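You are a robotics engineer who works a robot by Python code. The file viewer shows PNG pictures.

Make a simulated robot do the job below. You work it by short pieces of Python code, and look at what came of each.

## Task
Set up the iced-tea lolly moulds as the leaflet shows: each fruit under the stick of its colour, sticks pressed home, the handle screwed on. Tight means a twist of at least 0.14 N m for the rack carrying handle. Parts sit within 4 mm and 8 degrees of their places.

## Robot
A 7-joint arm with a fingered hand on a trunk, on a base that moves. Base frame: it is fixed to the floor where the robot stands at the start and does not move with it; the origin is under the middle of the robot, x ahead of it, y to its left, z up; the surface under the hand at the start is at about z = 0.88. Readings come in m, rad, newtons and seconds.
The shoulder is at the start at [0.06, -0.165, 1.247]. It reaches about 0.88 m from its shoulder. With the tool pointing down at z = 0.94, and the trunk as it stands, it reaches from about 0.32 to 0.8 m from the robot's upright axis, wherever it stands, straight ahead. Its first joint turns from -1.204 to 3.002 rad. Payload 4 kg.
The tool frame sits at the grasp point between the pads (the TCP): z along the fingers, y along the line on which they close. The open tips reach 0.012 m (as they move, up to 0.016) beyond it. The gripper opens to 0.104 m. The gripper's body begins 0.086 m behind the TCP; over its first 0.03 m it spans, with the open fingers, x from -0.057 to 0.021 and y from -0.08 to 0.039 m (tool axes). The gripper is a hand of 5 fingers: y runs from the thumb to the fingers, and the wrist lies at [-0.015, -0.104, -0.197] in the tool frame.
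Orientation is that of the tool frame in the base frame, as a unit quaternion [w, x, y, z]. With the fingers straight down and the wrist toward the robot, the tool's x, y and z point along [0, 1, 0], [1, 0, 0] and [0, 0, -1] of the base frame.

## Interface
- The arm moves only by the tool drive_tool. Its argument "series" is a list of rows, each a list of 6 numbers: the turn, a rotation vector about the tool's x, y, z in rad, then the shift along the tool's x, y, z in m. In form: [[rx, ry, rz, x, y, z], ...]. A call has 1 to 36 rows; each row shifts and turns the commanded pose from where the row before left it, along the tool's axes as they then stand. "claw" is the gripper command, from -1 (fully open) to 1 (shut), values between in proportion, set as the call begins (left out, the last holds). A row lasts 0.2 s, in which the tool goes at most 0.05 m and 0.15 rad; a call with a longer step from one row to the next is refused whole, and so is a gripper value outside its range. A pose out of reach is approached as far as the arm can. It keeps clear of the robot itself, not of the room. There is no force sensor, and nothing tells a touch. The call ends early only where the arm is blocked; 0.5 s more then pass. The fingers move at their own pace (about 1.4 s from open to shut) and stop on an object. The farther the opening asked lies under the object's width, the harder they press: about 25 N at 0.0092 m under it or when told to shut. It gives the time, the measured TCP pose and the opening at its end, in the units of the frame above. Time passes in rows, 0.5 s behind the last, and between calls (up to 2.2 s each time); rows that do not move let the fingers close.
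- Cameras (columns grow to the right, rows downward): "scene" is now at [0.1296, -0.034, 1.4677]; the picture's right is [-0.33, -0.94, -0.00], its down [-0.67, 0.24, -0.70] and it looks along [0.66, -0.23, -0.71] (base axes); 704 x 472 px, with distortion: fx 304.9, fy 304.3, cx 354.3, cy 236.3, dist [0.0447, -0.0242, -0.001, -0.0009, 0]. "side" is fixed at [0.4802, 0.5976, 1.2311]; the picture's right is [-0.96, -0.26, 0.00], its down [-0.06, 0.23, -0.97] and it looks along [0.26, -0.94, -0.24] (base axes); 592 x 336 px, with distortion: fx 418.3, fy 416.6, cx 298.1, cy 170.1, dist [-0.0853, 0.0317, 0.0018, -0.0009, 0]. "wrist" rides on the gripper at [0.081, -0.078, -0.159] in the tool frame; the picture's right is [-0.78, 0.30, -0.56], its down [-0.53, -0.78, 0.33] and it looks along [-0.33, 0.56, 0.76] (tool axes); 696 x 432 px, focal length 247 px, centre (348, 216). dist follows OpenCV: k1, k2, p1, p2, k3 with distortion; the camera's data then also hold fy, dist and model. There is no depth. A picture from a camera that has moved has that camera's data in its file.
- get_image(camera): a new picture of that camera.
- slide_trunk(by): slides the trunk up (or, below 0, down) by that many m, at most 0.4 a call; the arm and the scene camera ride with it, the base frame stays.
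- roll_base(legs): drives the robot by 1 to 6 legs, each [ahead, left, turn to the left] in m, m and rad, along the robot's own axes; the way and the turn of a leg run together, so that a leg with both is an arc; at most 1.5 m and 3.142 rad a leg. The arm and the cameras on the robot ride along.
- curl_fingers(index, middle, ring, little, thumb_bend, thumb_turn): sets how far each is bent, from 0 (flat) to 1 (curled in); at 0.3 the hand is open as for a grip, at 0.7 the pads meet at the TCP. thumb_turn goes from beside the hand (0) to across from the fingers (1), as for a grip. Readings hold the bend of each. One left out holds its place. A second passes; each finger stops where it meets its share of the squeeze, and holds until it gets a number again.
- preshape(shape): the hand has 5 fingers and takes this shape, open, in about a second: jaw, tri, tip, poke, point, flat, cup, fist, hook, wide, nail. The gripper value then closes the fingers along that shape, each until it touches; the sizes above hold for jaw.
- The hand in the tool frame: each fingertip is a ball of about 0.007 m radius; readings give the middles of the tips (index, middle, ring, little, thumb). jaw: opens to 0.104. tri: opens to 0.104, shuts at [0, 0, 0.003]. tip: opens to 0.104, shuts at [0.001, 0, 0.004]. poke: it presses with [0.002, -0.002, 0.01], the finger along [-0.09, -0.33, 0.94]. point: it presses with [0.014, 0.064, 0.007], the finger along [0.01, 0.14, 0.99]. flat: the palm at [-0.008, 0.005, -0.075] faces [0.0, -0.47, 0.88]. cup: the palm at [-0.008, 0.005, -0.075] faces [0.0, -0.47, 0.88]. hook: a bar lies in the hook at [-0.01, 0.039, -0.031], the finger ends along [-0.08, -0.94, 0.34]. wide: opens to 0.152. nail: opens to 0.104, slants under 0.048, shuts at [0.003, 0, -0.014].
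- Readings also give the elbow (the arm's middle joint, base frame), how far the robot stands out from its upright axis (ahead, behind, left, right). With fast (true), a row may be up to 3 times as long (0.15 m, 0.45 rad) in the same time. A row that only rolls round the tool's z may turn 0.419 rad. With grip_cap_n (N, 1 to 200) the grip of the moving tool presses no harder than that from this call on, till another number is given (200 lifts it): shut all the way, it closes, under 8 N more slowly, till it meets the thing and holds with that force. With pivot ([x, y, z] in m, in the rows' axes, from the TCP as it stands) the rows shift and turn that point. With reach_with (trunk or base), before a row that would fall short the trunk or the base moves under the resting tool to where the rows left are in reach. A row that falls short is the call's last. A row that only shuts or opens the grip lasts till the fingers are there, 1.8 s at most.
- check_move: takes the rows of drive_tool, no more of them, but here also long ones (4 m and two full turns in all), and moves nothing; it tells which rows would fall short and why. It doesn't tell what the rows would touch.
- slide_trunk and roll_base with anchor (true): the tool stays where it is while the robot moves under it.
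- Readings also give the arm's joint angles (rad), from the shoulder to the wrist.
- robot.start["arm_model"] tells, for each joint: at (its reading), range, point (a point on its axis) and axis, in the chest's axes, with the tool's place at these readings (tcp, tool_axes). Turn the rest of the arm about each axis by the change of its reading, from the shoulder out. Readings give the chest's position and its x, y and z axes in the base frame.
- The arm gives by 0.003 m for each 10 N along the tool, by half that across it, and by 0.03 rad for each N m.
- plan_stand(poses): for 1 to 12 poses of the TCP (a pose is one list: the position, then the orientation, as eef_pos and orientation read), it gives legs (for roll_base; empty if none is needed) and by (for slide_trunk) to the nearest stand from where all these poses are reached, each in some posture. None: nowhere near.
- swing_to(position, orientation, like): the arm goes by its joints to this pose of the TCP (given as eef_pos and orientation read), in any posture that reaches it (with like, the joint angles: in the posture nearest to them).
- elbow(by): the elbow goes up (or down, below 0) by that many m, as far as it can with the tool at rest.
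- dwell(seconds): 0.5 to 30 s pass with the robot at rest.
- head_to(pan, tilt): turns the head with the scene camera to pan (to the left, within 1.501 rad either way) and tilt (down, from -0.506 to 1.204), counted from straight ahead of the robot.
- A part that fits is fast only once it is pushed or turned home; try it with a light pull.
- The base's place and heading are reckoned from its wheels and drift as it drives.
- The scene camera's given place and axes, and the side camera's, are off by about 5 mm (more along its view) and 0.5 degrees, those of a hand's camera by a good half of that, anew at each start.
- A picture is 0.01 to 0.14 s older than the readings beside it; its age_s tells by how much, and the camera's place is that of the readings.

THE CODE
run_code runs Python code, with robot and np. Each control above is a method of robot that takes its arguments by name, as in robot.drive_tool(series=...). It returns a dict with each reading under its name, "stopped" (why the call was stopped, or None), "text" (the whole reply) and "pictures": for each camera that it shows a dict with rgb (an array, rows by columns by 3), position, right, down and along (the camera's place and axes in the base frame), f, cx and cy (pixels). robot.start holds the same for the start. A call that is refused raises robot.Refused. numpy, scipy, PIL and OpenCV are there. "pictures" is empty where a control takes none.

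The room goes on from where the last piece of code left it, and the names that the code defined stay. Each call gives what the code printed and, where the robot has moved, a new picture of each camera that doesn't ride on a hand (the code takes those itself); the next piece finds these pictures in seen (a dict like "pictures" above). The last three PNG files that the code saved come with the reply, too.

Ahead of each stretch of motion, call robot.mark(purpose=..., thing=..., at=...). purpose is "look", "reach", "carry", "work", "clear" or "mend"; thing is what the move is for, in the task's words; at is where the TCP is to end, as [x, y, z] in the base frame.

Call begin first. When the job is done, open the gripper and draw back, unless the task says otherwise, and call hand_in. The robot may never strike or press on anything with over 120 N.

Request:
begin()

```text
The code runs in /workdir/runs/start0.
time_s: 0.0
eef_pos: [0.3535, -0.5755, 1.2081]
orientation: [0.0, 0.708, 0.707, 0.001]
width: 0.1035
shape: jaw
bend: [0.3, 0.3, 0.3, 0.3, 0.3, 0.97]
fingertips: [[0.0061, 0.0578, 0.0033], [-0.0111, 0.0587, 0.0042], [-0.0276, 0.0586, 0.0006], [-0.0432, 0.0572, -0.0194], [0.0004, -0.0587, 0.0021]]
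joint angles: [1.157, 1.953, -0.852, 1.604, 1.904, -1.269, -0.265]
elbow: [-0.0402, -0.4873, 1.3033]
trunk travel left (down, up): [-0.742, 0.168]
robot x, y, heading: [0.0034, -0.0013, -0.0]
stands out: [0.429, 0.24, 0.24, 0.638]
chest position: [0.0009, -0.0058, 1.2463]
chest axes: [[1.0, 0.0, -0.0004], [0.0, 1.0, 0.0045], [0.0004, -0.0045, 1.0]]
head pan, tilt: [-0.333, 0.791]
at 0 s; pictures: scene, side
```

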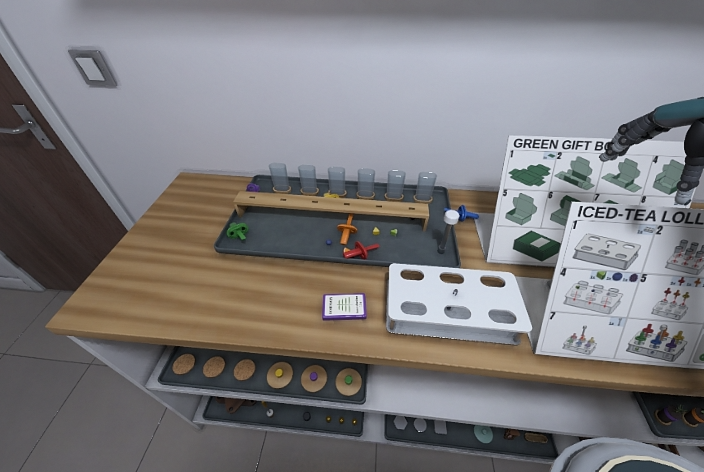

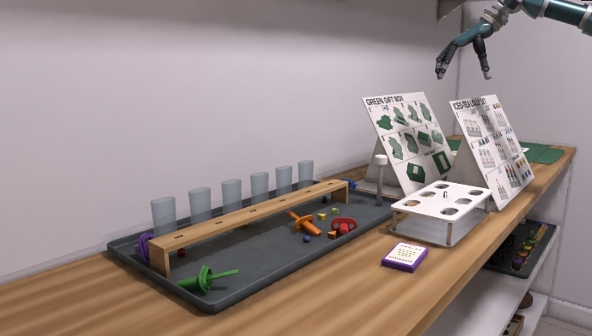

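```python
import numpy as np, cv2
from PIL import Image
s=robot.start
print(s.keys())
for k,v in s.items():
    if k not in('pictures','text'): print(k,v)
for k,p in s['pictures'].items():
    print(k,{a:b for a,b in p.items() if a!='rgb'})
def save(img,name,box=None,sc=1):
    im=Image.fromarray(img)
    if box: im=im.crop(box)
    im=im.resize((int(im.width*sc),int(im.height*sc)),Image.LANCZOS)
    im.save(name)
save(s['pictures']['scene']['rgb'],'a.png',(200,140,540,350),4)
save(s['pictures']['scene']['rgb'],'b.png',(480,120,704,380),4)
w=robot.get_image(camera='wrist')
print(w.keys())
save(w['pictures']['wrist']['rgb'],'c.png',None,2)
```

```text
dict_keys(['stopped', 'text', 'time_s', 'eef_pos', 'orientation', 'width', 'shape', 'bend', 'fingertips', 'joint angles', 'elbow', 'trunk travel left (down, up)', 'robot x, y, heading', 'stands out', 'chest position', 'chest axes', 'head pan, tilt', 'pictures', 'arm_model'])
stopped None
time_s 0.0
eef_pos [0.3535, -0.5755, 1.2081]
orientation [0.0, 0.708, 0.707, 0.001]
width 0.1035
shape jaw
bend [0.3, 0.3, 0.3, 0.3, 0.3, 0.97]
fingertips [[0.0061, 0.0578, 0.0033], [-0.0111, 0.0587, 0.0042], [-0.0276, 0.0586, 0.0006], [-0.0432, 0.0572, -0.0194], [0.0004, -0.0587, 0.0021]]
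joint angles [1.157, 1.953, -0.852, 1.604, 1.904, -1.269, -0.265]
elbow [-0.0402, -0.4873, 1.3033]
trunk travel left (down, up) [-0.742, 0.168]
robot x, y, heading [0.0034, -0.0013, -0.0]
stands out [0.429, 0.24, 0.24, 0.638]
chest position [0.0009, -0.0058, 1.2463]
chest axes [[1.0, 0.0, -0.0004], [0.0, 1.0, 0.0045], [0.0004, -0.0045, 1.0]]
head pan, tilt [-0.333, 0.791]
arm_model {'at': [1.15768, 1.9532, -0.85102, 1.60413, 1.9045, -1.26938, -0.26546], 'range': [[-1.15192, 2.96706], [-0.40143, 2.56563], [-2.56563, 2.56563], [0.03491, 2.51327], [-2.86234, 2.86234], [-2.00713, 2.00713], [-3.00197, 3.00197]], 'point': [[0.0595, -0.0894, 0.0003], [0.0595, -0.1594, 0.0007], [0.0246, -0.2539, 0.0164], [-0.0387, -0.4801, 0.0595], [0.0487, -0.5243, 0.0955], [0.2477, -0.5782, 0.1651], [0.2808, -0.5786, 0.1212]], 'axis': [[0.0, -1.0, 0.0045], [-0.4011, -0.0041, -0.916], [-0.3418, -0.9271, 0.1539], [-0.2585, 0.2502, 0.933], [0.9144, -0.2481, 0.3199], [-0.2096, -0.9662, -0.1501], [0.6022, -0.0067, -0.7983]], 'slides': [False, False, False, False, False, False, False], 'tcp': [0.3522, -0.5649, -0.0322], 'tool_axes': [[0.0002, 1.0, -0.0082], [1.0, -0.0002, 0.0004], [0.0004, -0.0082, -1.0]]}
scene {'position': array([ 0.1296, -0.034 ,  1.4677]), 'right': array([-0.3276, -0.9448, -0.0041]), 'down': array([-0.6718,  0.236 , -0.7022]), 'along': array([ 0.6644, -0.2272, -0.712 ]), 'f': 304.9, 'cx': 354.3, 'cy': 236.3, 'fy': 304.3, 'dist': array([ 0.0447, -0.0242, -0.001 , -0.0009,  0.    ]), 'model': 'radial', 'age_s': 0.101}
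wrist {'position': array([ 0.2756, -0.4949,  1.3683]), 'right': array([ 0.2962, -0.7763,  0.5565]), 'down': array([-0.7777, -0.5343, -0.3314]), 'along': array([ 0.5545, -0.3345, -0.7619]), 'f': 246.7, 'cx': 348.0, 'cy': 216.0, 'age_s': 0.109}
side {'position': array([0.4802, 0.5976, 1.2311]), 'right': array([-0.9647, -0.2632,  0.    ]), 'down': array([-0.0638,  0.2337, -0.9702]), 'along': array([ 0.2554, -0.936 , -0.2422]), 'f': 418.3, 'cx': 298.1, 'cy': 170.1, 'fy': 416.6, 'dist': array([-0.0853,  0.0317,  0.0018, -0.0009,  0.    ]), 'model': 'radial', 'age_s': 0.092}
dict_keys(['stopped', 'text', 'taken', 'pictures'])
at 0 s; pictures: a.png, b.png, c.png
```

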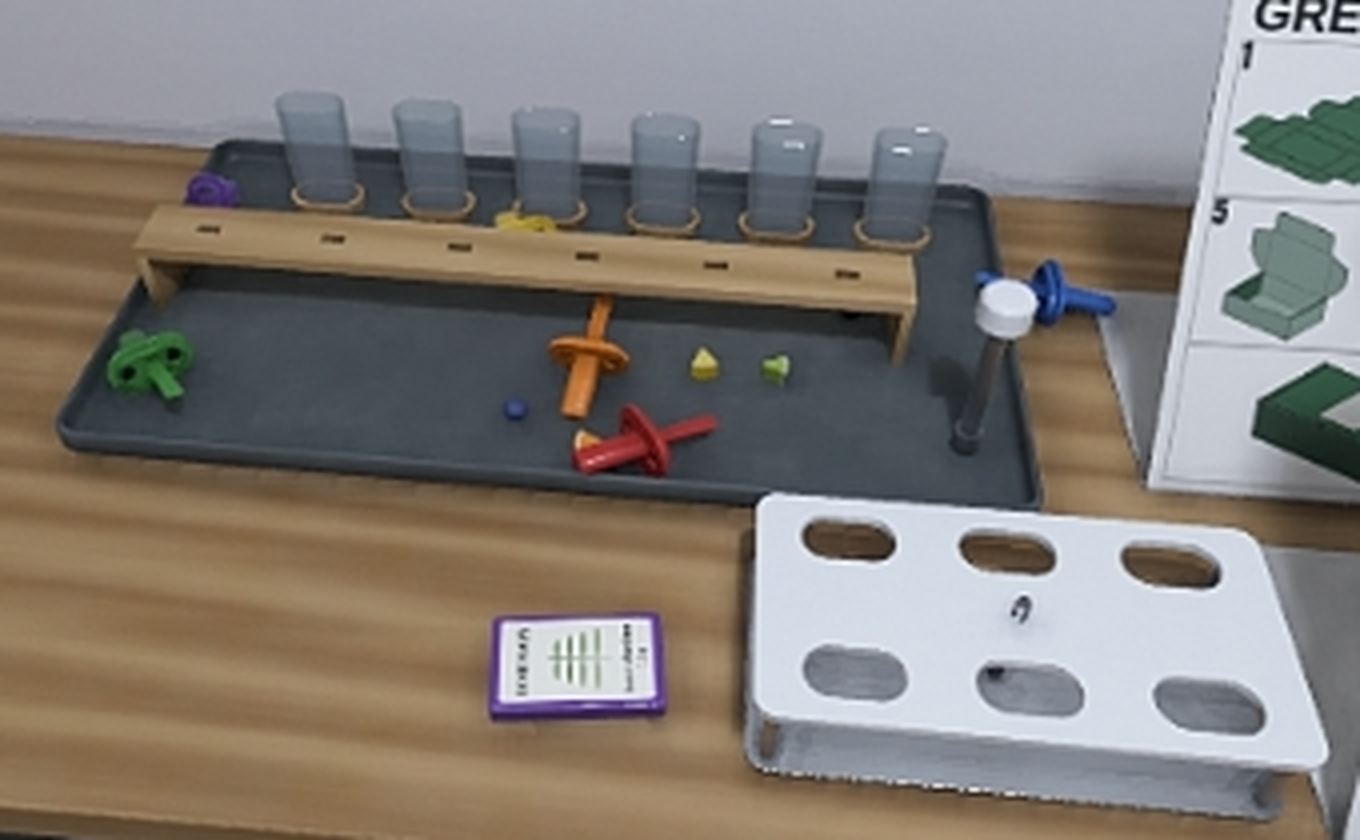

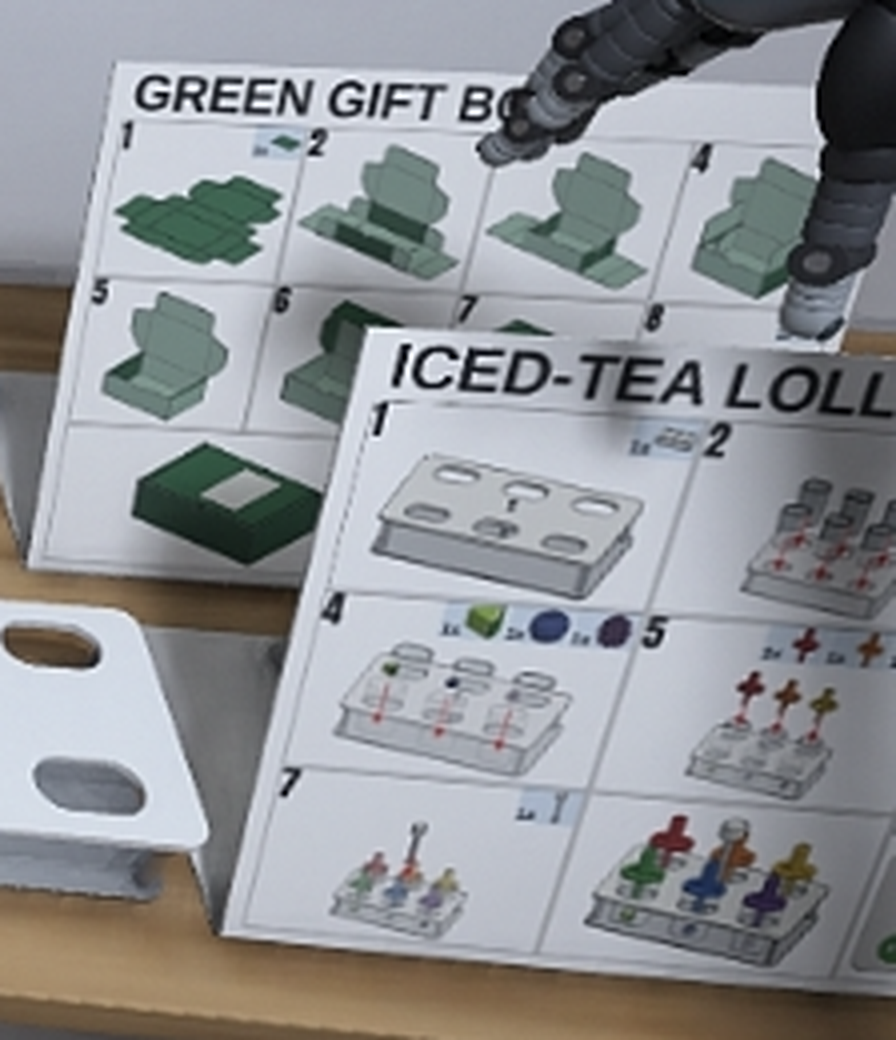

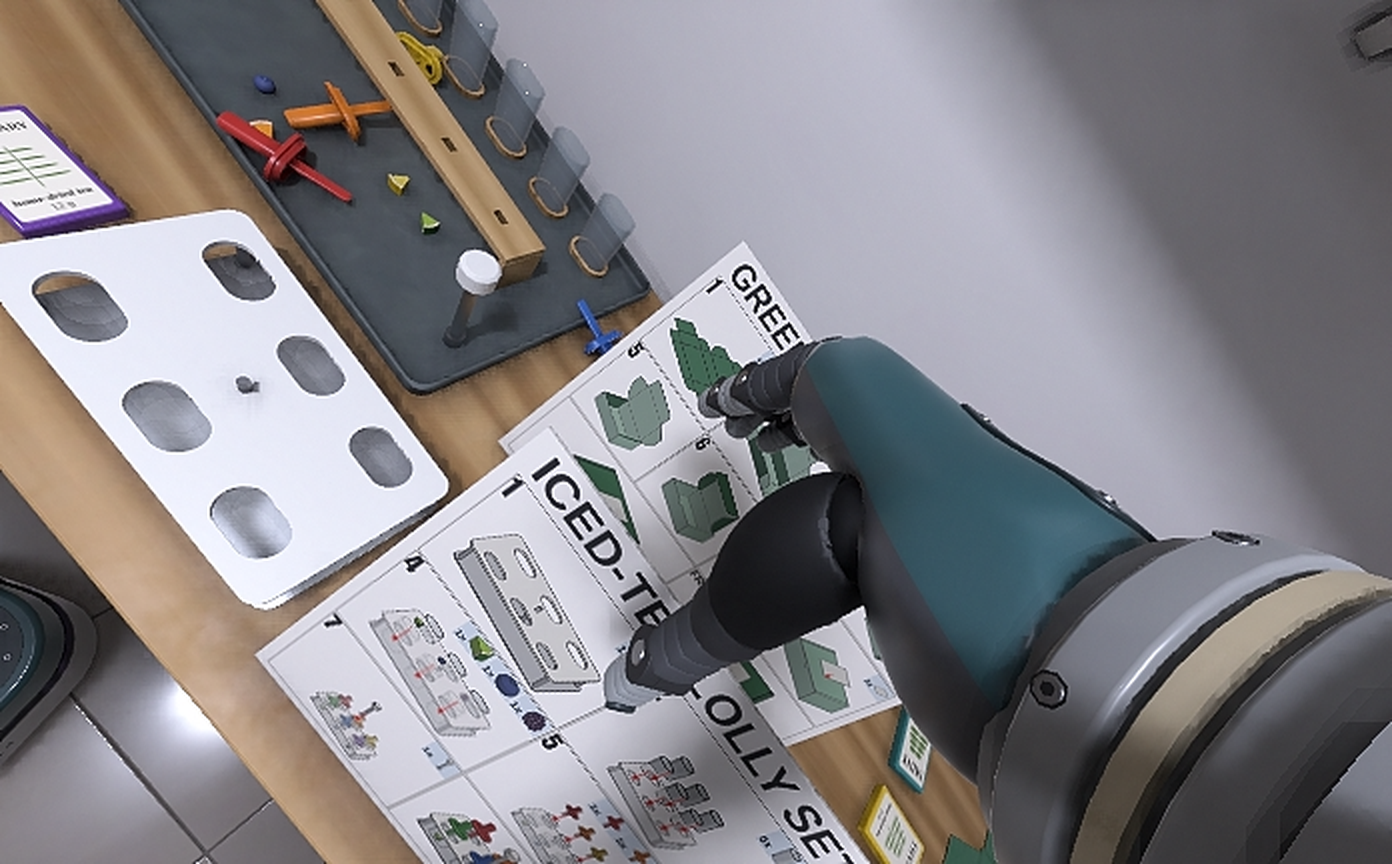

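```python
robot.mark(purpose="look",thing="leaflet",at=s['eef_pos'])
r=robot.head_to(pan=-0.95,tilt=0.72)
print(r['text'])
p=robot.get_image(camera='scene')['pictures']['scene']
S1=p
print({a:b for a,b in p.items() if a!='rgb'})
save(p['rgb'],'a.png',None,2)
```

```text
time_s: 1.4
eef_pos: [0.3534, -0.5756, 1.2085]
orientation: [0.0, 0.708, 0.707, 0.001]
width: 0.1035
shape: jaw
bend: [0.3, 0.3, 0.3, 0.3, 0.3, 0.97]
fingertips: [[0.0061, 0.0578, 0.0033], [-0.0111, 0.0587, 0.0042], [-0.0276, 0.0586, 0.0006], [-0.0432, 0.0572, -0.0194], [0.0004, -0.0587, 0.0021]]
joint angles: [1.157, 1.953, -0.85, 1.602, 1.906, -1.271, -0.265]
elbow: [-0.0402, -0.4873, 1.3033]
trunk travel left (down, up): [-0.742, 0.168]
robot x, y, heading: [0.0034, -0.0013, -0.0]
stands out: [0.429, 0.24, 0.24, 0.639]
chest position: [0.0009, -0.0059, 1.2463]
chest axes: [[1.0, 0.0, -0.0004], [0.0, 1.0, 0.0046], [0.0004, -0.0046, 1.0]]
head pan, tilt: [-0.949, 0.719]
{'position': array([ 0.1011, -0.0773,  1.4736]), 'right': array([-0.8128, -0.5825, -0.0024]), 'down': array([-0.3841,  0.5389, -0.7497]), 'along': array([ 0.438 , -0.6085, -0.6618]), 'f': 304.9, 'cx': 354.3, 'cy': 236.3, 'fy': 304.3, 'dist': array([ 0.0447, -0.0242, -0.001 , -0.0009,  0.    ]), 'model': 'radial', 'age_s': 0.114}
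at 1 s; pictures: scene, side, a.png
```

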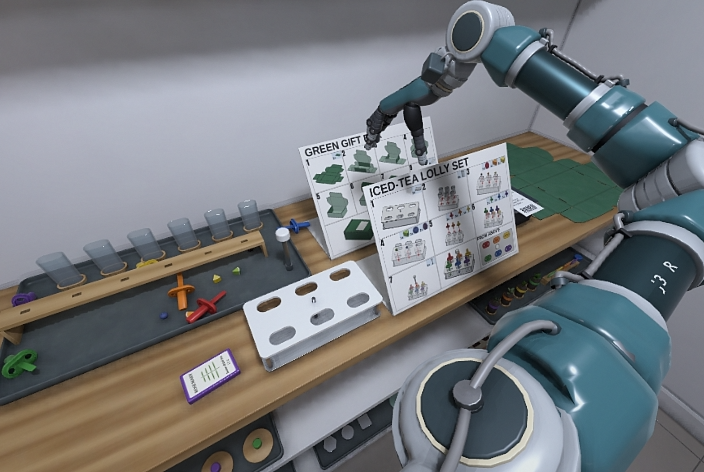

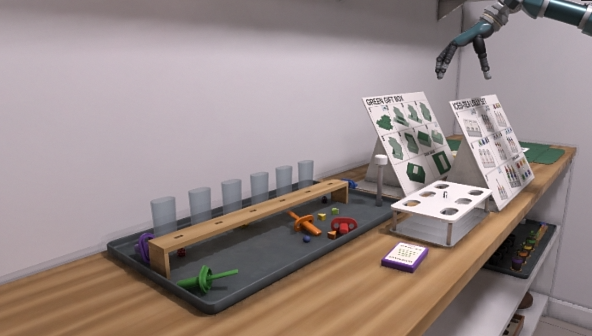

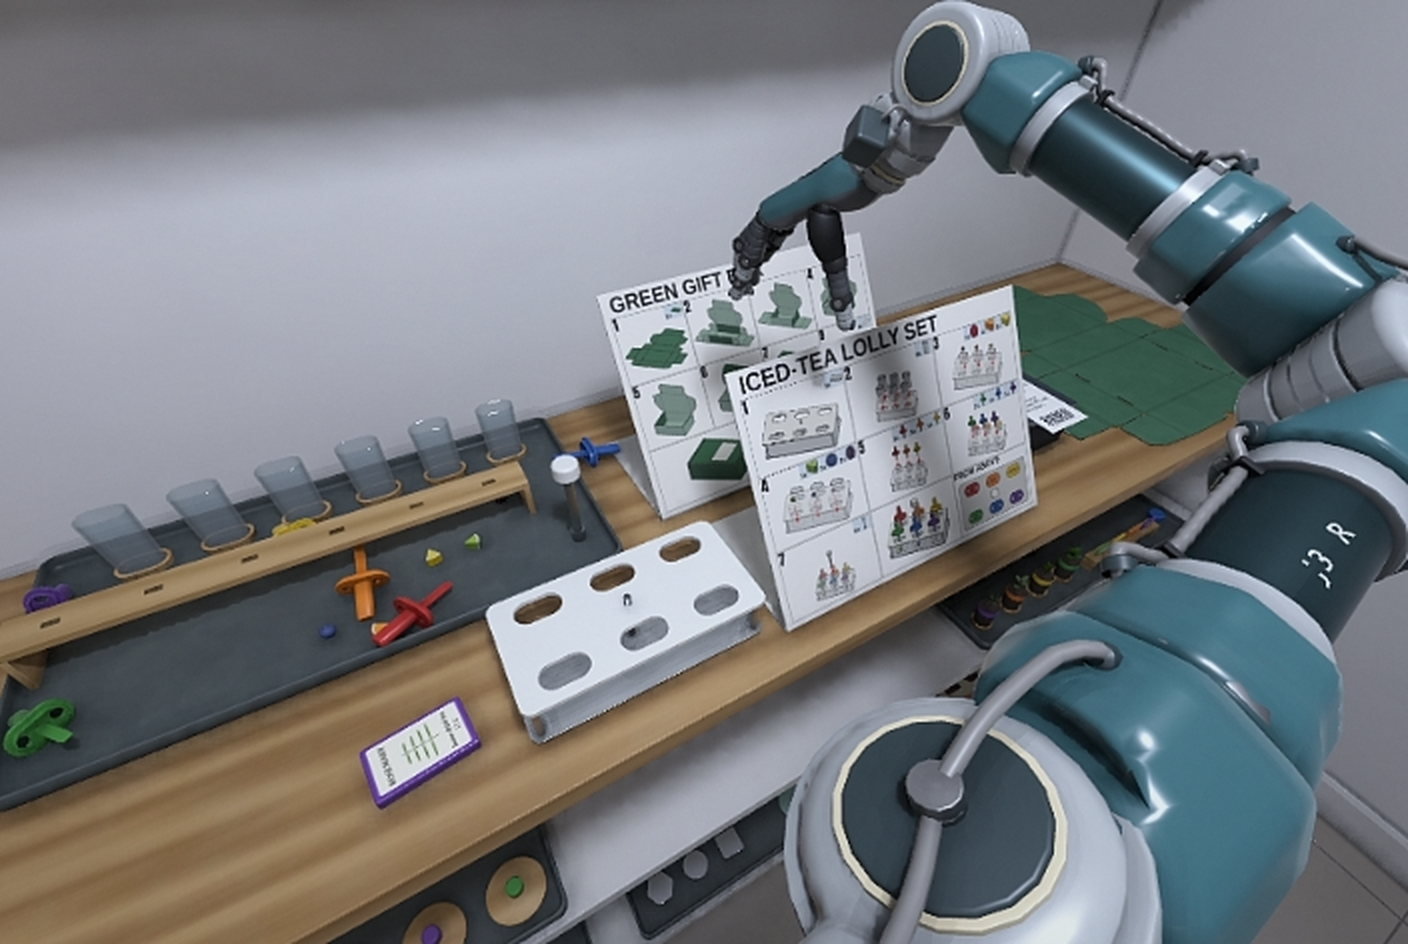

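```python
def stack(cam,n=8):
    ims=[]
    for i in range(n):
        p=robot.get_image(camera=cam)['pictures'][cam]
        ims.append(p['rgb'].astype(np.float32))
    p=dict(p); p['rgb']=np.clip(np.mean(ims,0),0,255).astype(np.uint8)
    p['sd']=np.std(ims,0).mean()
    return p
S1=stack('scene'); print(S1['sd'])
W0=stack('wrist'); D0=stack('side'); print(W0['sd'],D0['sd'])
src=np.float32([[362.5,187],[506.5,143],[519.5,252],[394,315]])
dst=np.float32([[0,0],[1300,0],[1300,1000],[0,1000]])
H=cv2.getPerspectiveTransform(src,dst)
Image.fromarray(cv2.warpPerspective(S1['rgb'],H,(1300,1000),flags=cv2.INTER_CUBIC)).save('a.png')
save(D0['rgb'],'b.png',(100,140,420,320),4.5)
save(W0['rgb'],'c.png',(80,0,340,210),5)
```

```text
0.69070005
7.2395563 0.7011832
at 1 s; pictures: a.png, b.png, c.png
```

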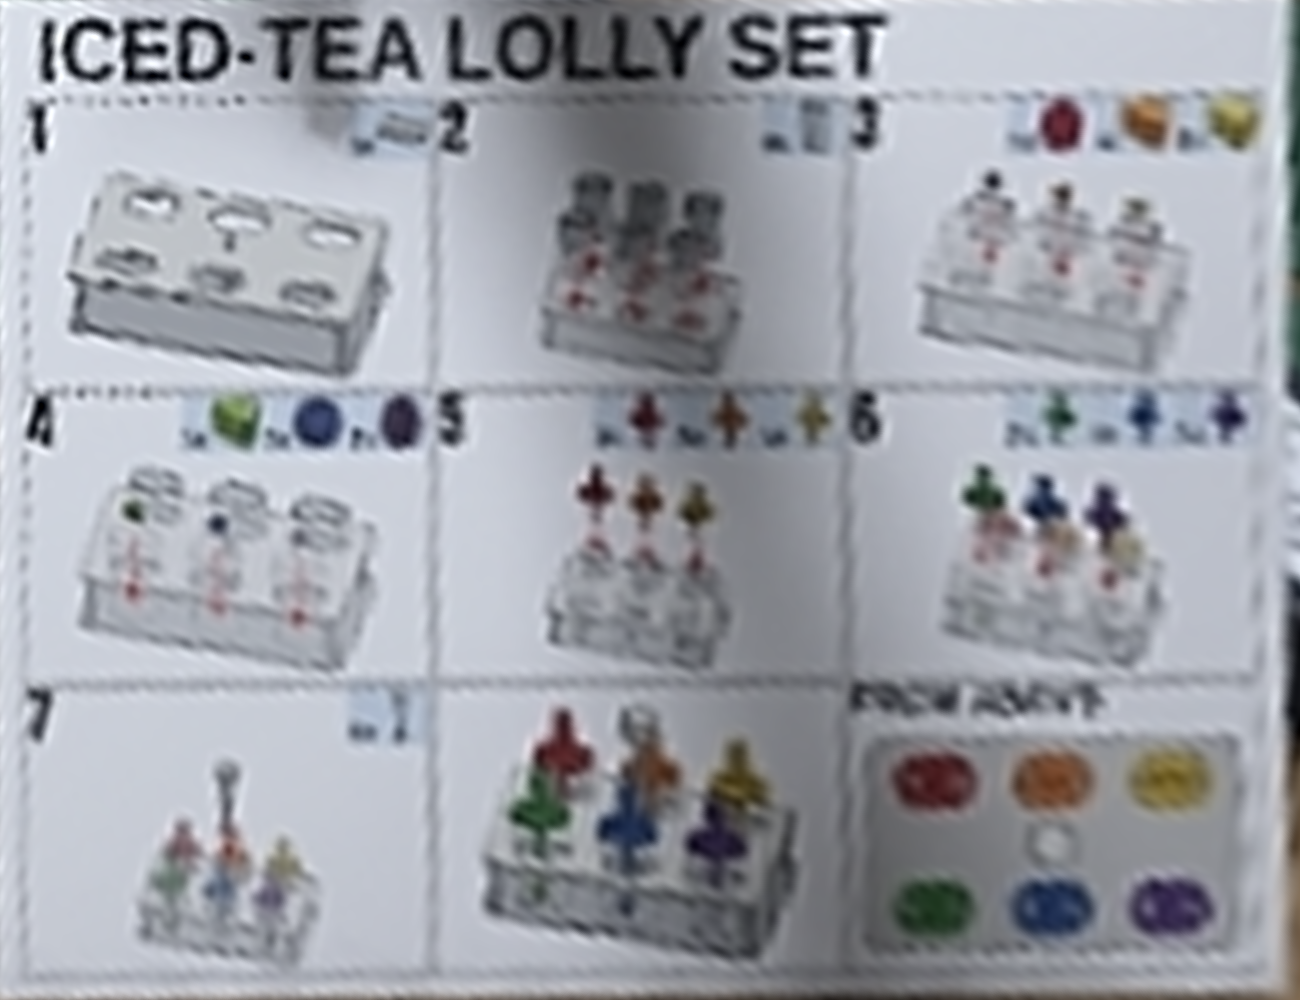

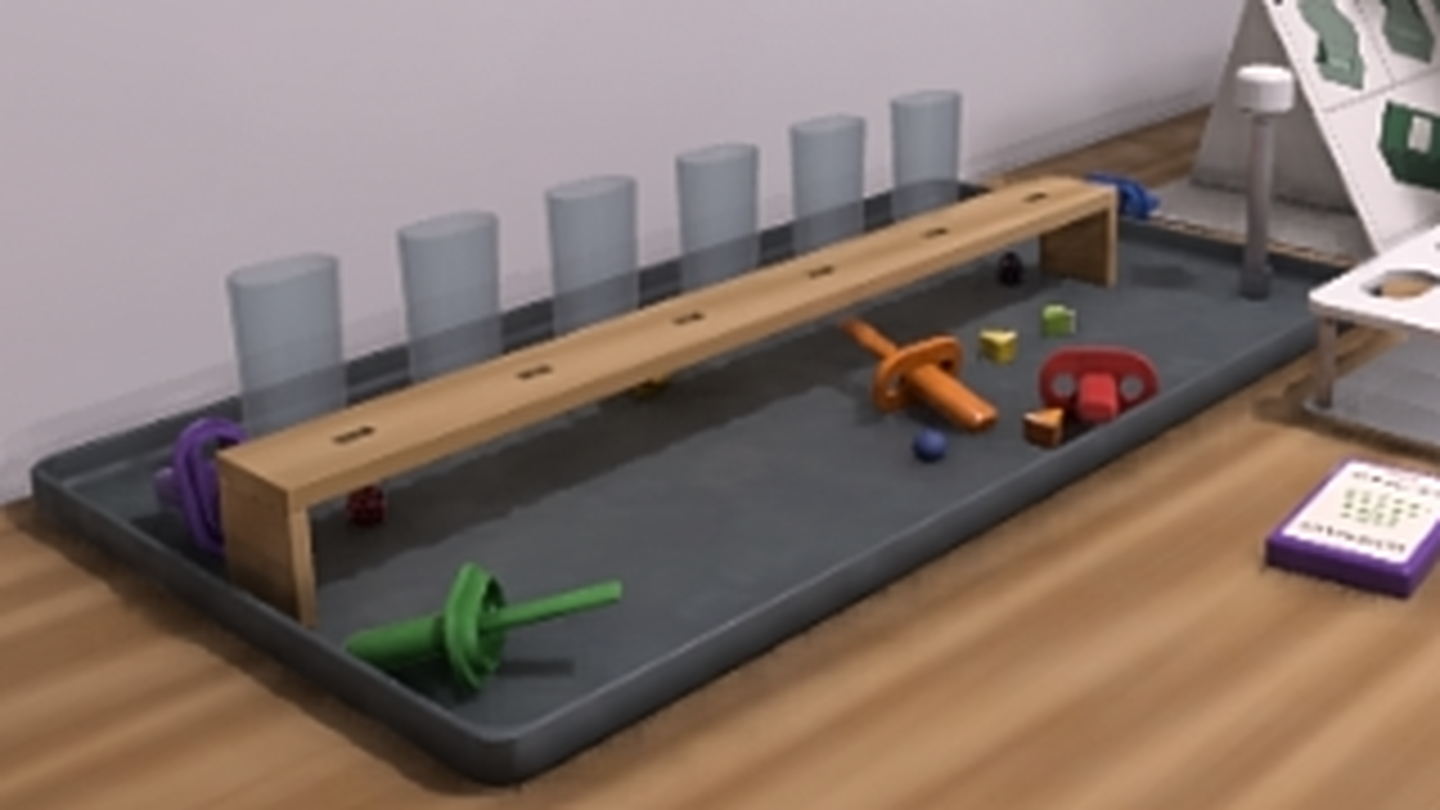

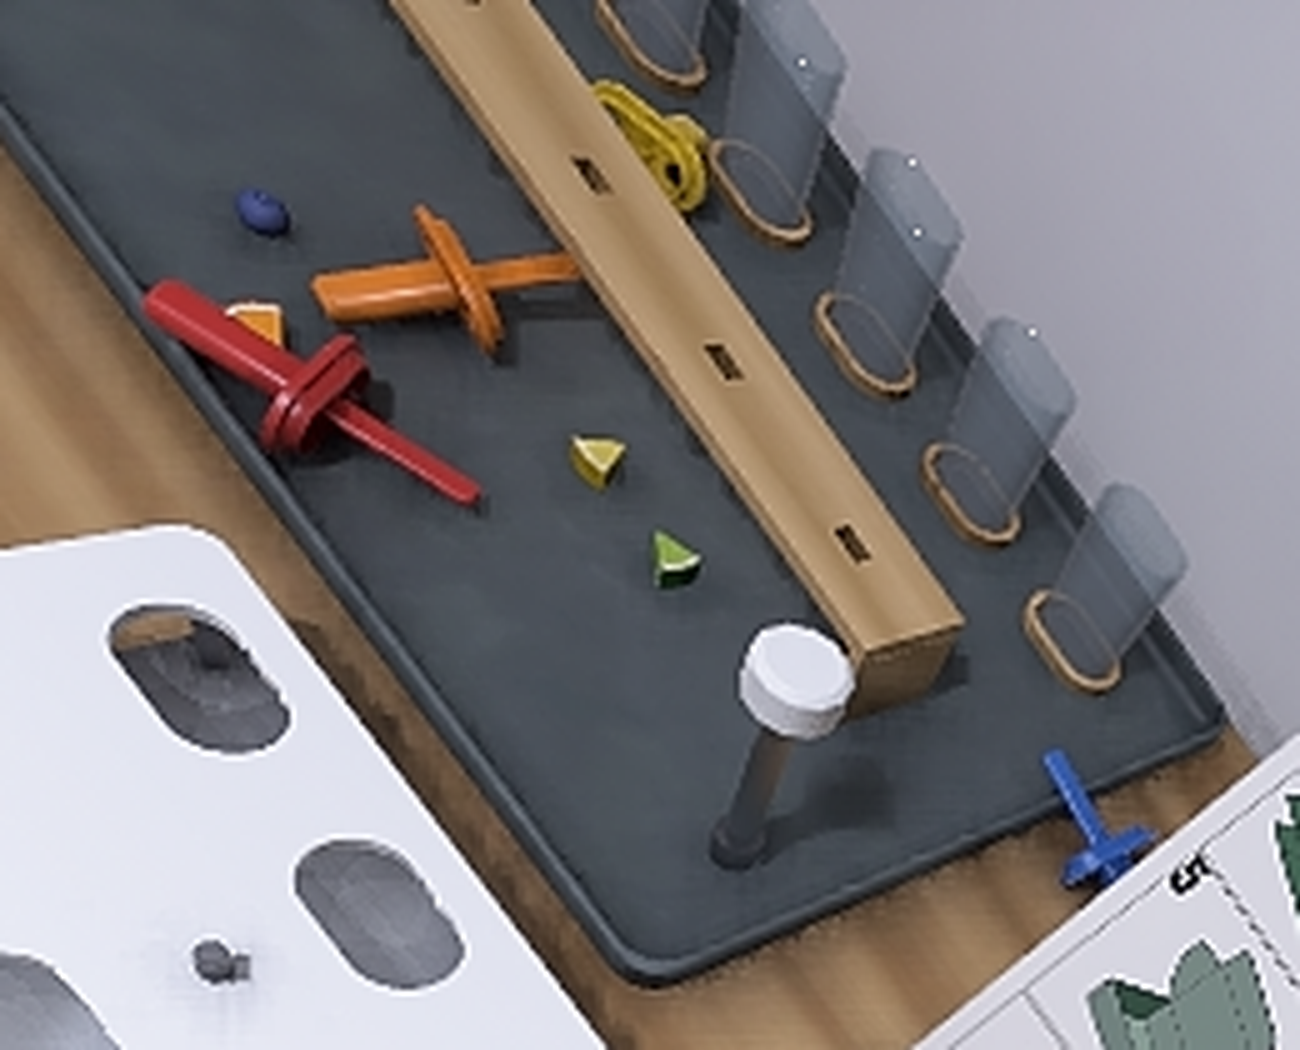

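```python
from scipy.spatial.transform import Rotation as Rot
from scipy.optimize import least_squares
S0=s['pictures']['scene']
def camR(p): return np.array([p['right'],p['down'],p['along']],float)
def proj(p,X):
    X=np.atleast_2d(np.asarray(X,float)); c=(X-p['position'])@camR(p).T
    x=c[:,0]/c[:,2]; y=c[:,1]/c[:,2]
    if 'dist' in p:
        k1,k2,p1,p2,k3=p['dist']; r2=x*x+y*y; f=1+k1*r2+k2*r2*r2+k3*r2**3
        x,y=x*f+2*p1*x*y+p2*(r2+2*x*x), y*f+p1*(r2+2*y*y)+2*p2*x*y
    return np.c_[p['f']*x+p['cx'],p.get('fy',p['f'])*y+p['cy']]
def ray(p,uv):
    K=np.array([[p['f'],0,p['cx']],[0,p.get('fy',p['f']),p['cy']],[0,0,1]])
    n=cv2.undistortPoints(np.array(uv,float).reshape(-1,1,2),K,np.array(p.get('dist',np.zeros(5)),float)).reshape(-1,2)
    d=np.c_[n,np.ones(len(n))]@camR(p); d/=np.linalg.norm(d,axis=1,keepdims=True)
    return d[0] if np.ndim(uv)==1 else d
def onz(p,uv,z):
    d=np.atleast_2d(ray(p,uv)); X=p['position']+d*((z-p['position'][2])/d[:,2:3])
    return X[0] if np.ndim(uv)==1 else X
def tri(*obs):
    A=np.zeros((3,3));b=np.zeros(3)
    for p,uv in obs:
        d=ray(p,uv);M=np.eye(3)-np.outer(d,d);A+=M;b+=M@p['position']
    X=np.linalg.solve(A,b)
    return X,[np.round(proj(p,X)[0]-uv,1).tolist() for p,uv in obs]
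from PIL import ImageDraw
def zoom(p,name,box,sc,pts=None,step=10,lines=None,gain=1.0):
    img=p['rgb'] if gain==1 else np.clip(255*(p['rgb']/255.)**(1/gain),0,255).astype(np.uint8)
    im=Image.fromarray(img).crop(box); im=im.resize((int(im.width*sc),int(im.height*sc)),Image.BICUBIC)
    d=ImageDraw.Draw(im)
    T=lambda u,v:((u-box[0]+.5)*sc,(v-box[1]+.5)*sc)
    if step:
        for u in range((box[0]//step+1)*step,box[2],step):
            x=T(u,0)[0]; d.line([x,0,x,8],fill=(255,255,0)); d.text((x+2,8),str(u),fill=(255,255,0))
        for v in range((box[1]//step+1)*step,box[3],step):
            y=T(0,v)[1]; d.line([0,y,8,y],fill=(255,255,0)); d.text((9,y-5),str(v),fill=(255,255,0))
    if pts is not None:
        for u,v in proj(p,pts):
            x,y=T(u,v); d.ellipse([x-2,y-2,x+2,y+2],outline=(255,0,255))
    if lines is not None:
        for L in lines:
            q=[T(u,v) for u,v in proj(p,L)]; d.line(q,fill=(255,0,255),width=1)
    if name: im.save(name)
    return im
def Z(px,box,sc): return np.array(px,float)/sc+np.array(box[:2])-.5
np.set_printoptions(precision=4,suppress=True,linewidth=160)
a=lambda *px:(S0,Z(px,(200,140),4)); b=lambda *px:(D0,Z(px,(100,140),4.5)); c=lambda *px:(W0,Z(px,(80,0),5))
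for n,o in dict(blue=(a(514,409),b(929,445),c(262,212)),lemon=(a(704,364),b(997,345),c(598,461)),lime=(a(776,368),b(1058,320),c(675,561)),
  knobtop=(a(1008,296),b(1266,71),c(800,668)),slot6=(a(846,274),b(1035,197),c(852,544)),slot5=(a(716,265),b(935,233),c(723,361)),slot4=(a(587,256),b(820,272),c(591,176)),
  slot3=(a(459,247),b(688,319)),slot2=(a(333,239),b(534,373)),slot1=(a(208,230),b(353,435)),
  cup6top=(a(910,137),b(926,96),c(1148,530)),cup1top=(a(310,101),b(284,266)),cup3top=(a(546,118),b(591,185),c(805,45)),
  benchFR=(a(914,291),b(1116,188),c(862,652)),benchFL=(a(136,243),b(293,494)),benchFLfoot=(a(165,307),b(316,626)),
  ).items(): print(n,*tri(*o))
```

```text
blue [ 0.6699 -0.1518  0.8941] [[2.0, -0.9], [-0.7, 1.6], [-2.8, -2.1]]
lemon [ 0.6677 -0.2843  0.8939] [[2.0, -0.7], [-0.6, 1.5], [-1.9, -1.8]]
lime [ 0.6464 -0.3293  0.8946] [[2.6, -0.6], [-1.3, 1.1], [-2.6, -1.7]]
knobtop [ 0.5485 -0.4158  1.015 ] [[3.2, -1.1], [-0.6, 2.0], [-2.3, -3.1]]
slot6 [ 0.6692 -0.3848  0.9443] [[2.4, -0.9], [-0.7, 1.5], [-1.9, -1.9]]
slot5 [ 0.7064 -0.306   0.9444] [[2.0, -0.8], [-0.8, 1.3], [-2.0, -1.7]]
slot4 [ 0.7437 -0.2271  0.9447] [[1.9, -0.8], [-0.7, 1.5], [-2.1, -2.1]]
slot3 [ 0.7759 -0.1414  0.9494] [[-0.1, -0.4], [0.3, 0.4]]
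slot2 [ 0.8131 -0.0631  0.949 ] [[-0.1, -0.4], [0.4, 0.5]]
slot1 [0.8507 0.0154 0.949 ] [[-0.1, -0.4], [0.4, 0.6]]
cup6top [ 0.7547 -0.4741  0.9771] [[2.7, -0.9], [-0.8, 1.4], [-1.7, -2.0]]
cup1top [ 0.935  -0.0734  0.9816] [[-0.1, -0.4], [0.3, 0.4]]
cup3top [ 0.8684 -0.24    0.9738] [[2.7, -0.7], [-0.8, 2.3], [-2.0, -3.8]]
benchFR [ 0.6293 -0.4141  0.9461] [[2.8, 1.2], [-0.9, 0.9], [-0.7, -3.5]]
benchFL [0.8489 0.0622 0.9479] [[0.1, 0.5], [-0.5, -0.8]]
benchFLfoot [0.8464 0.0584 0.8929] [[0.0, 0.1], [-0.1, -0.2]]
at 1 s; pictures: none, as the robot has not moved
```

```python
th=np.radians(-24.7)
U=np.array([np.cos(th),np.sin(th),0]);V=np.array([-np.sin(th),np.cos(th),0]);EZ=np.array([0,0,1.])
def toT(X): X=np.asarray(X,float); return np.stack([X@U,X@V,X[...,2]],-1)
def frT(T): T=np.asarray(T,float); return T[...,0:1]*U+T[...,1:2]*V+T[...,2:3]*EZ
def topview(p,z,ur,vr,ppm=1500,name=None,grid=0.05,gain=1):
    us=np.arange(ur[1],ur[0],-1/ppm);vs=np.arange(vr[1],vr[0],-1/ppm)
    uu,vv=np.meshgrid(us,vs,indexing='ij')
    X=frT(np.stack([uu,vv,np.full_like(uu,z)],-1).reshape(-1,3))
    q=proj(p,X); q[((X-p['position'])@p['along'])<0.01]=-10
    q=q.reshape(*uu.shape,2).astype(np.float32)
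    img=cv2.remap(p['rgb'],q[...,0],q[...,1],cv2.INTER_CUBIC)
    if gain!=1: img=np.clip(255*(img/255.)**(1/gain),0,255).astype(np.uint8)
    im=Image.fromarray(img);d=ImageDraw.Draw(im,'RGBA')
    if grid:
      for u in np.arange(np.ceil(ur[0]/grid)*grid,ur[1],grid):
        y=(ur[1]-u)*ppm;d.line([0,y,im.width,y],fill=(255,255,0,70));d.text((2,y),'%.3f'%u,fill=(255,255,0))
      for v in np.arange(np.ceil(vr[0]/grid)*grid,vr[1],grid):
        x=(vr[1]-v)*ppm;d.line([x,0,x,im.height],fill=(255,255,0,70));d.text((x+2,2),'%.3f'%v,fill=(255,255,0))
    if name: im.save(name)
    return im
topview(S0,0.885,(0.3,1.05),(-0.55,0.6),1200,'a.png')
topview(W0,0.885,(0.3,1.05),(-0.55,0.6),1200,'b.png')
topview(D0,0.885,(0.3,1.05),(-0.55,0.6),1200,'c.png')
for n,px in dict(edgeL=(49,328),edgeR=(700,397),backL=(182,172),back2=(480,189)).items(): print(n,toT(onz(S0,px,0.88)))
print(toT(np.array(D0['position'])))
```

```text
edgeL [0.3845 0.6818 0.88  ]
edgeR [ 0.3678 -0.5637  0.88  ]
backL [0.9576 0.6898 0.88  ]
back2 [ 0.9547 -0.2933  0.88  ]
[0.1865 0.7436 1.2311]
at 1 s; pictures: a.png, b.png, c.png
```

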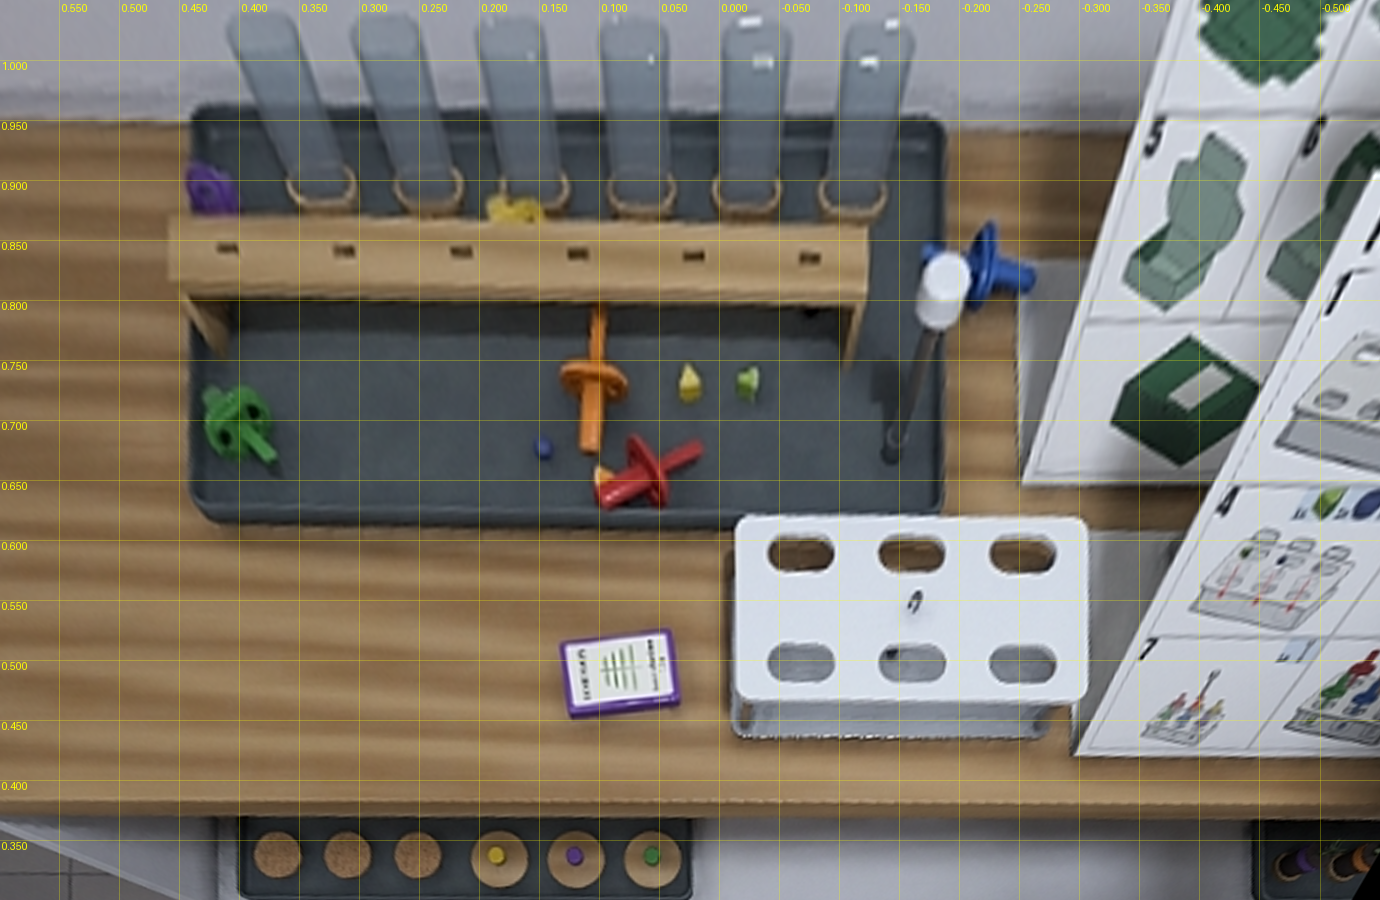

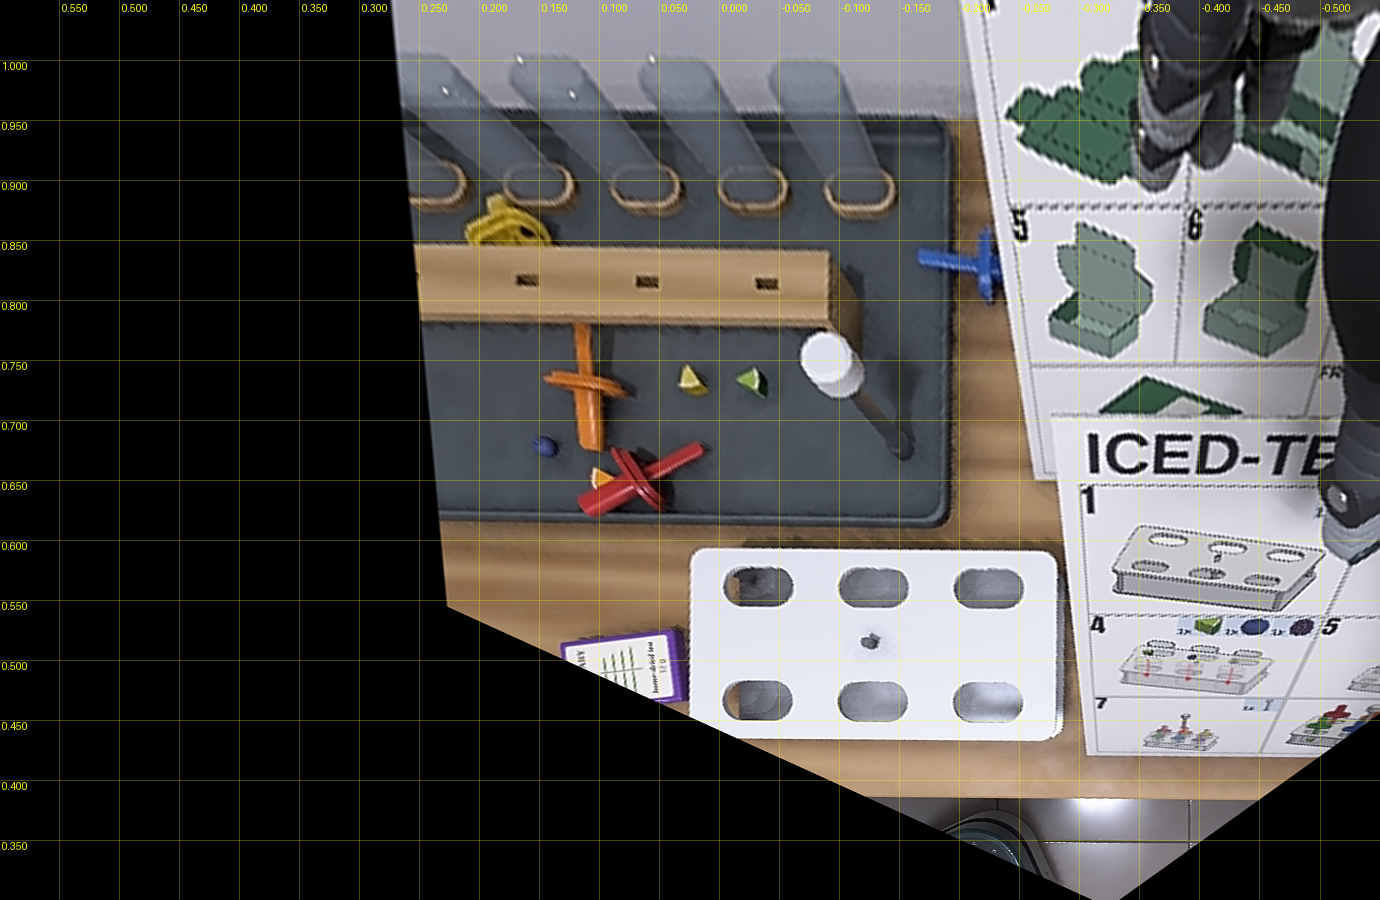

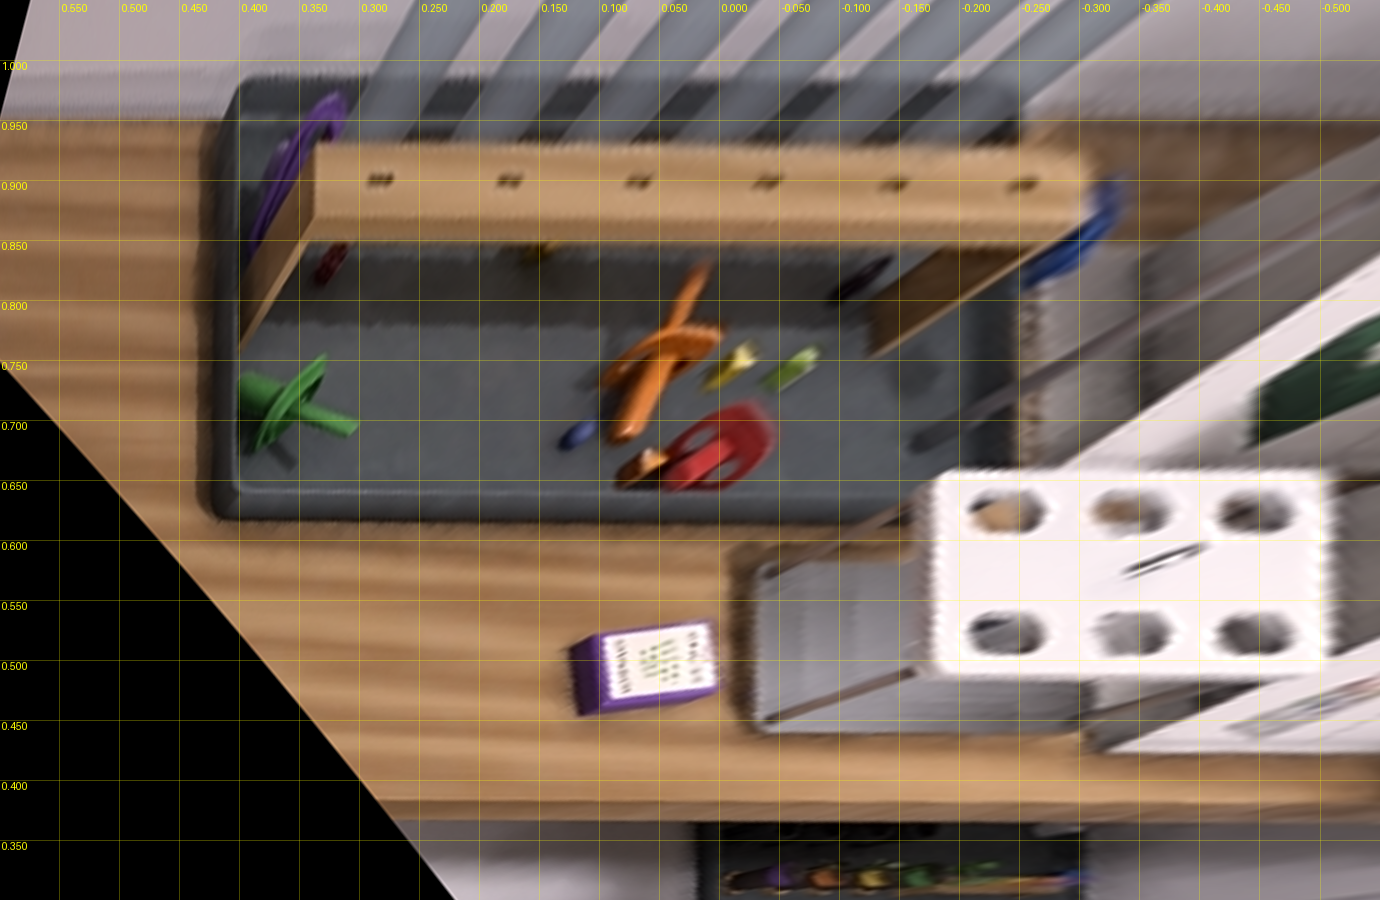

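```python
robot.mark(purpose="look",thing="room above the moulds",at=s['eef_pos'])
r=robot.head_to(pan=-0.43,tilt=0.25)
S2=stack('scene',3)
save(S2['rgb'],'a.png',None,2)
zoom(D0,'b.png',(360,140,540,280),7)
zoom(S0,'c.png',(370,250,550,360),7)
```

```text
at 3 s; pictures: scene, side, a.png, b.png, c.png
```

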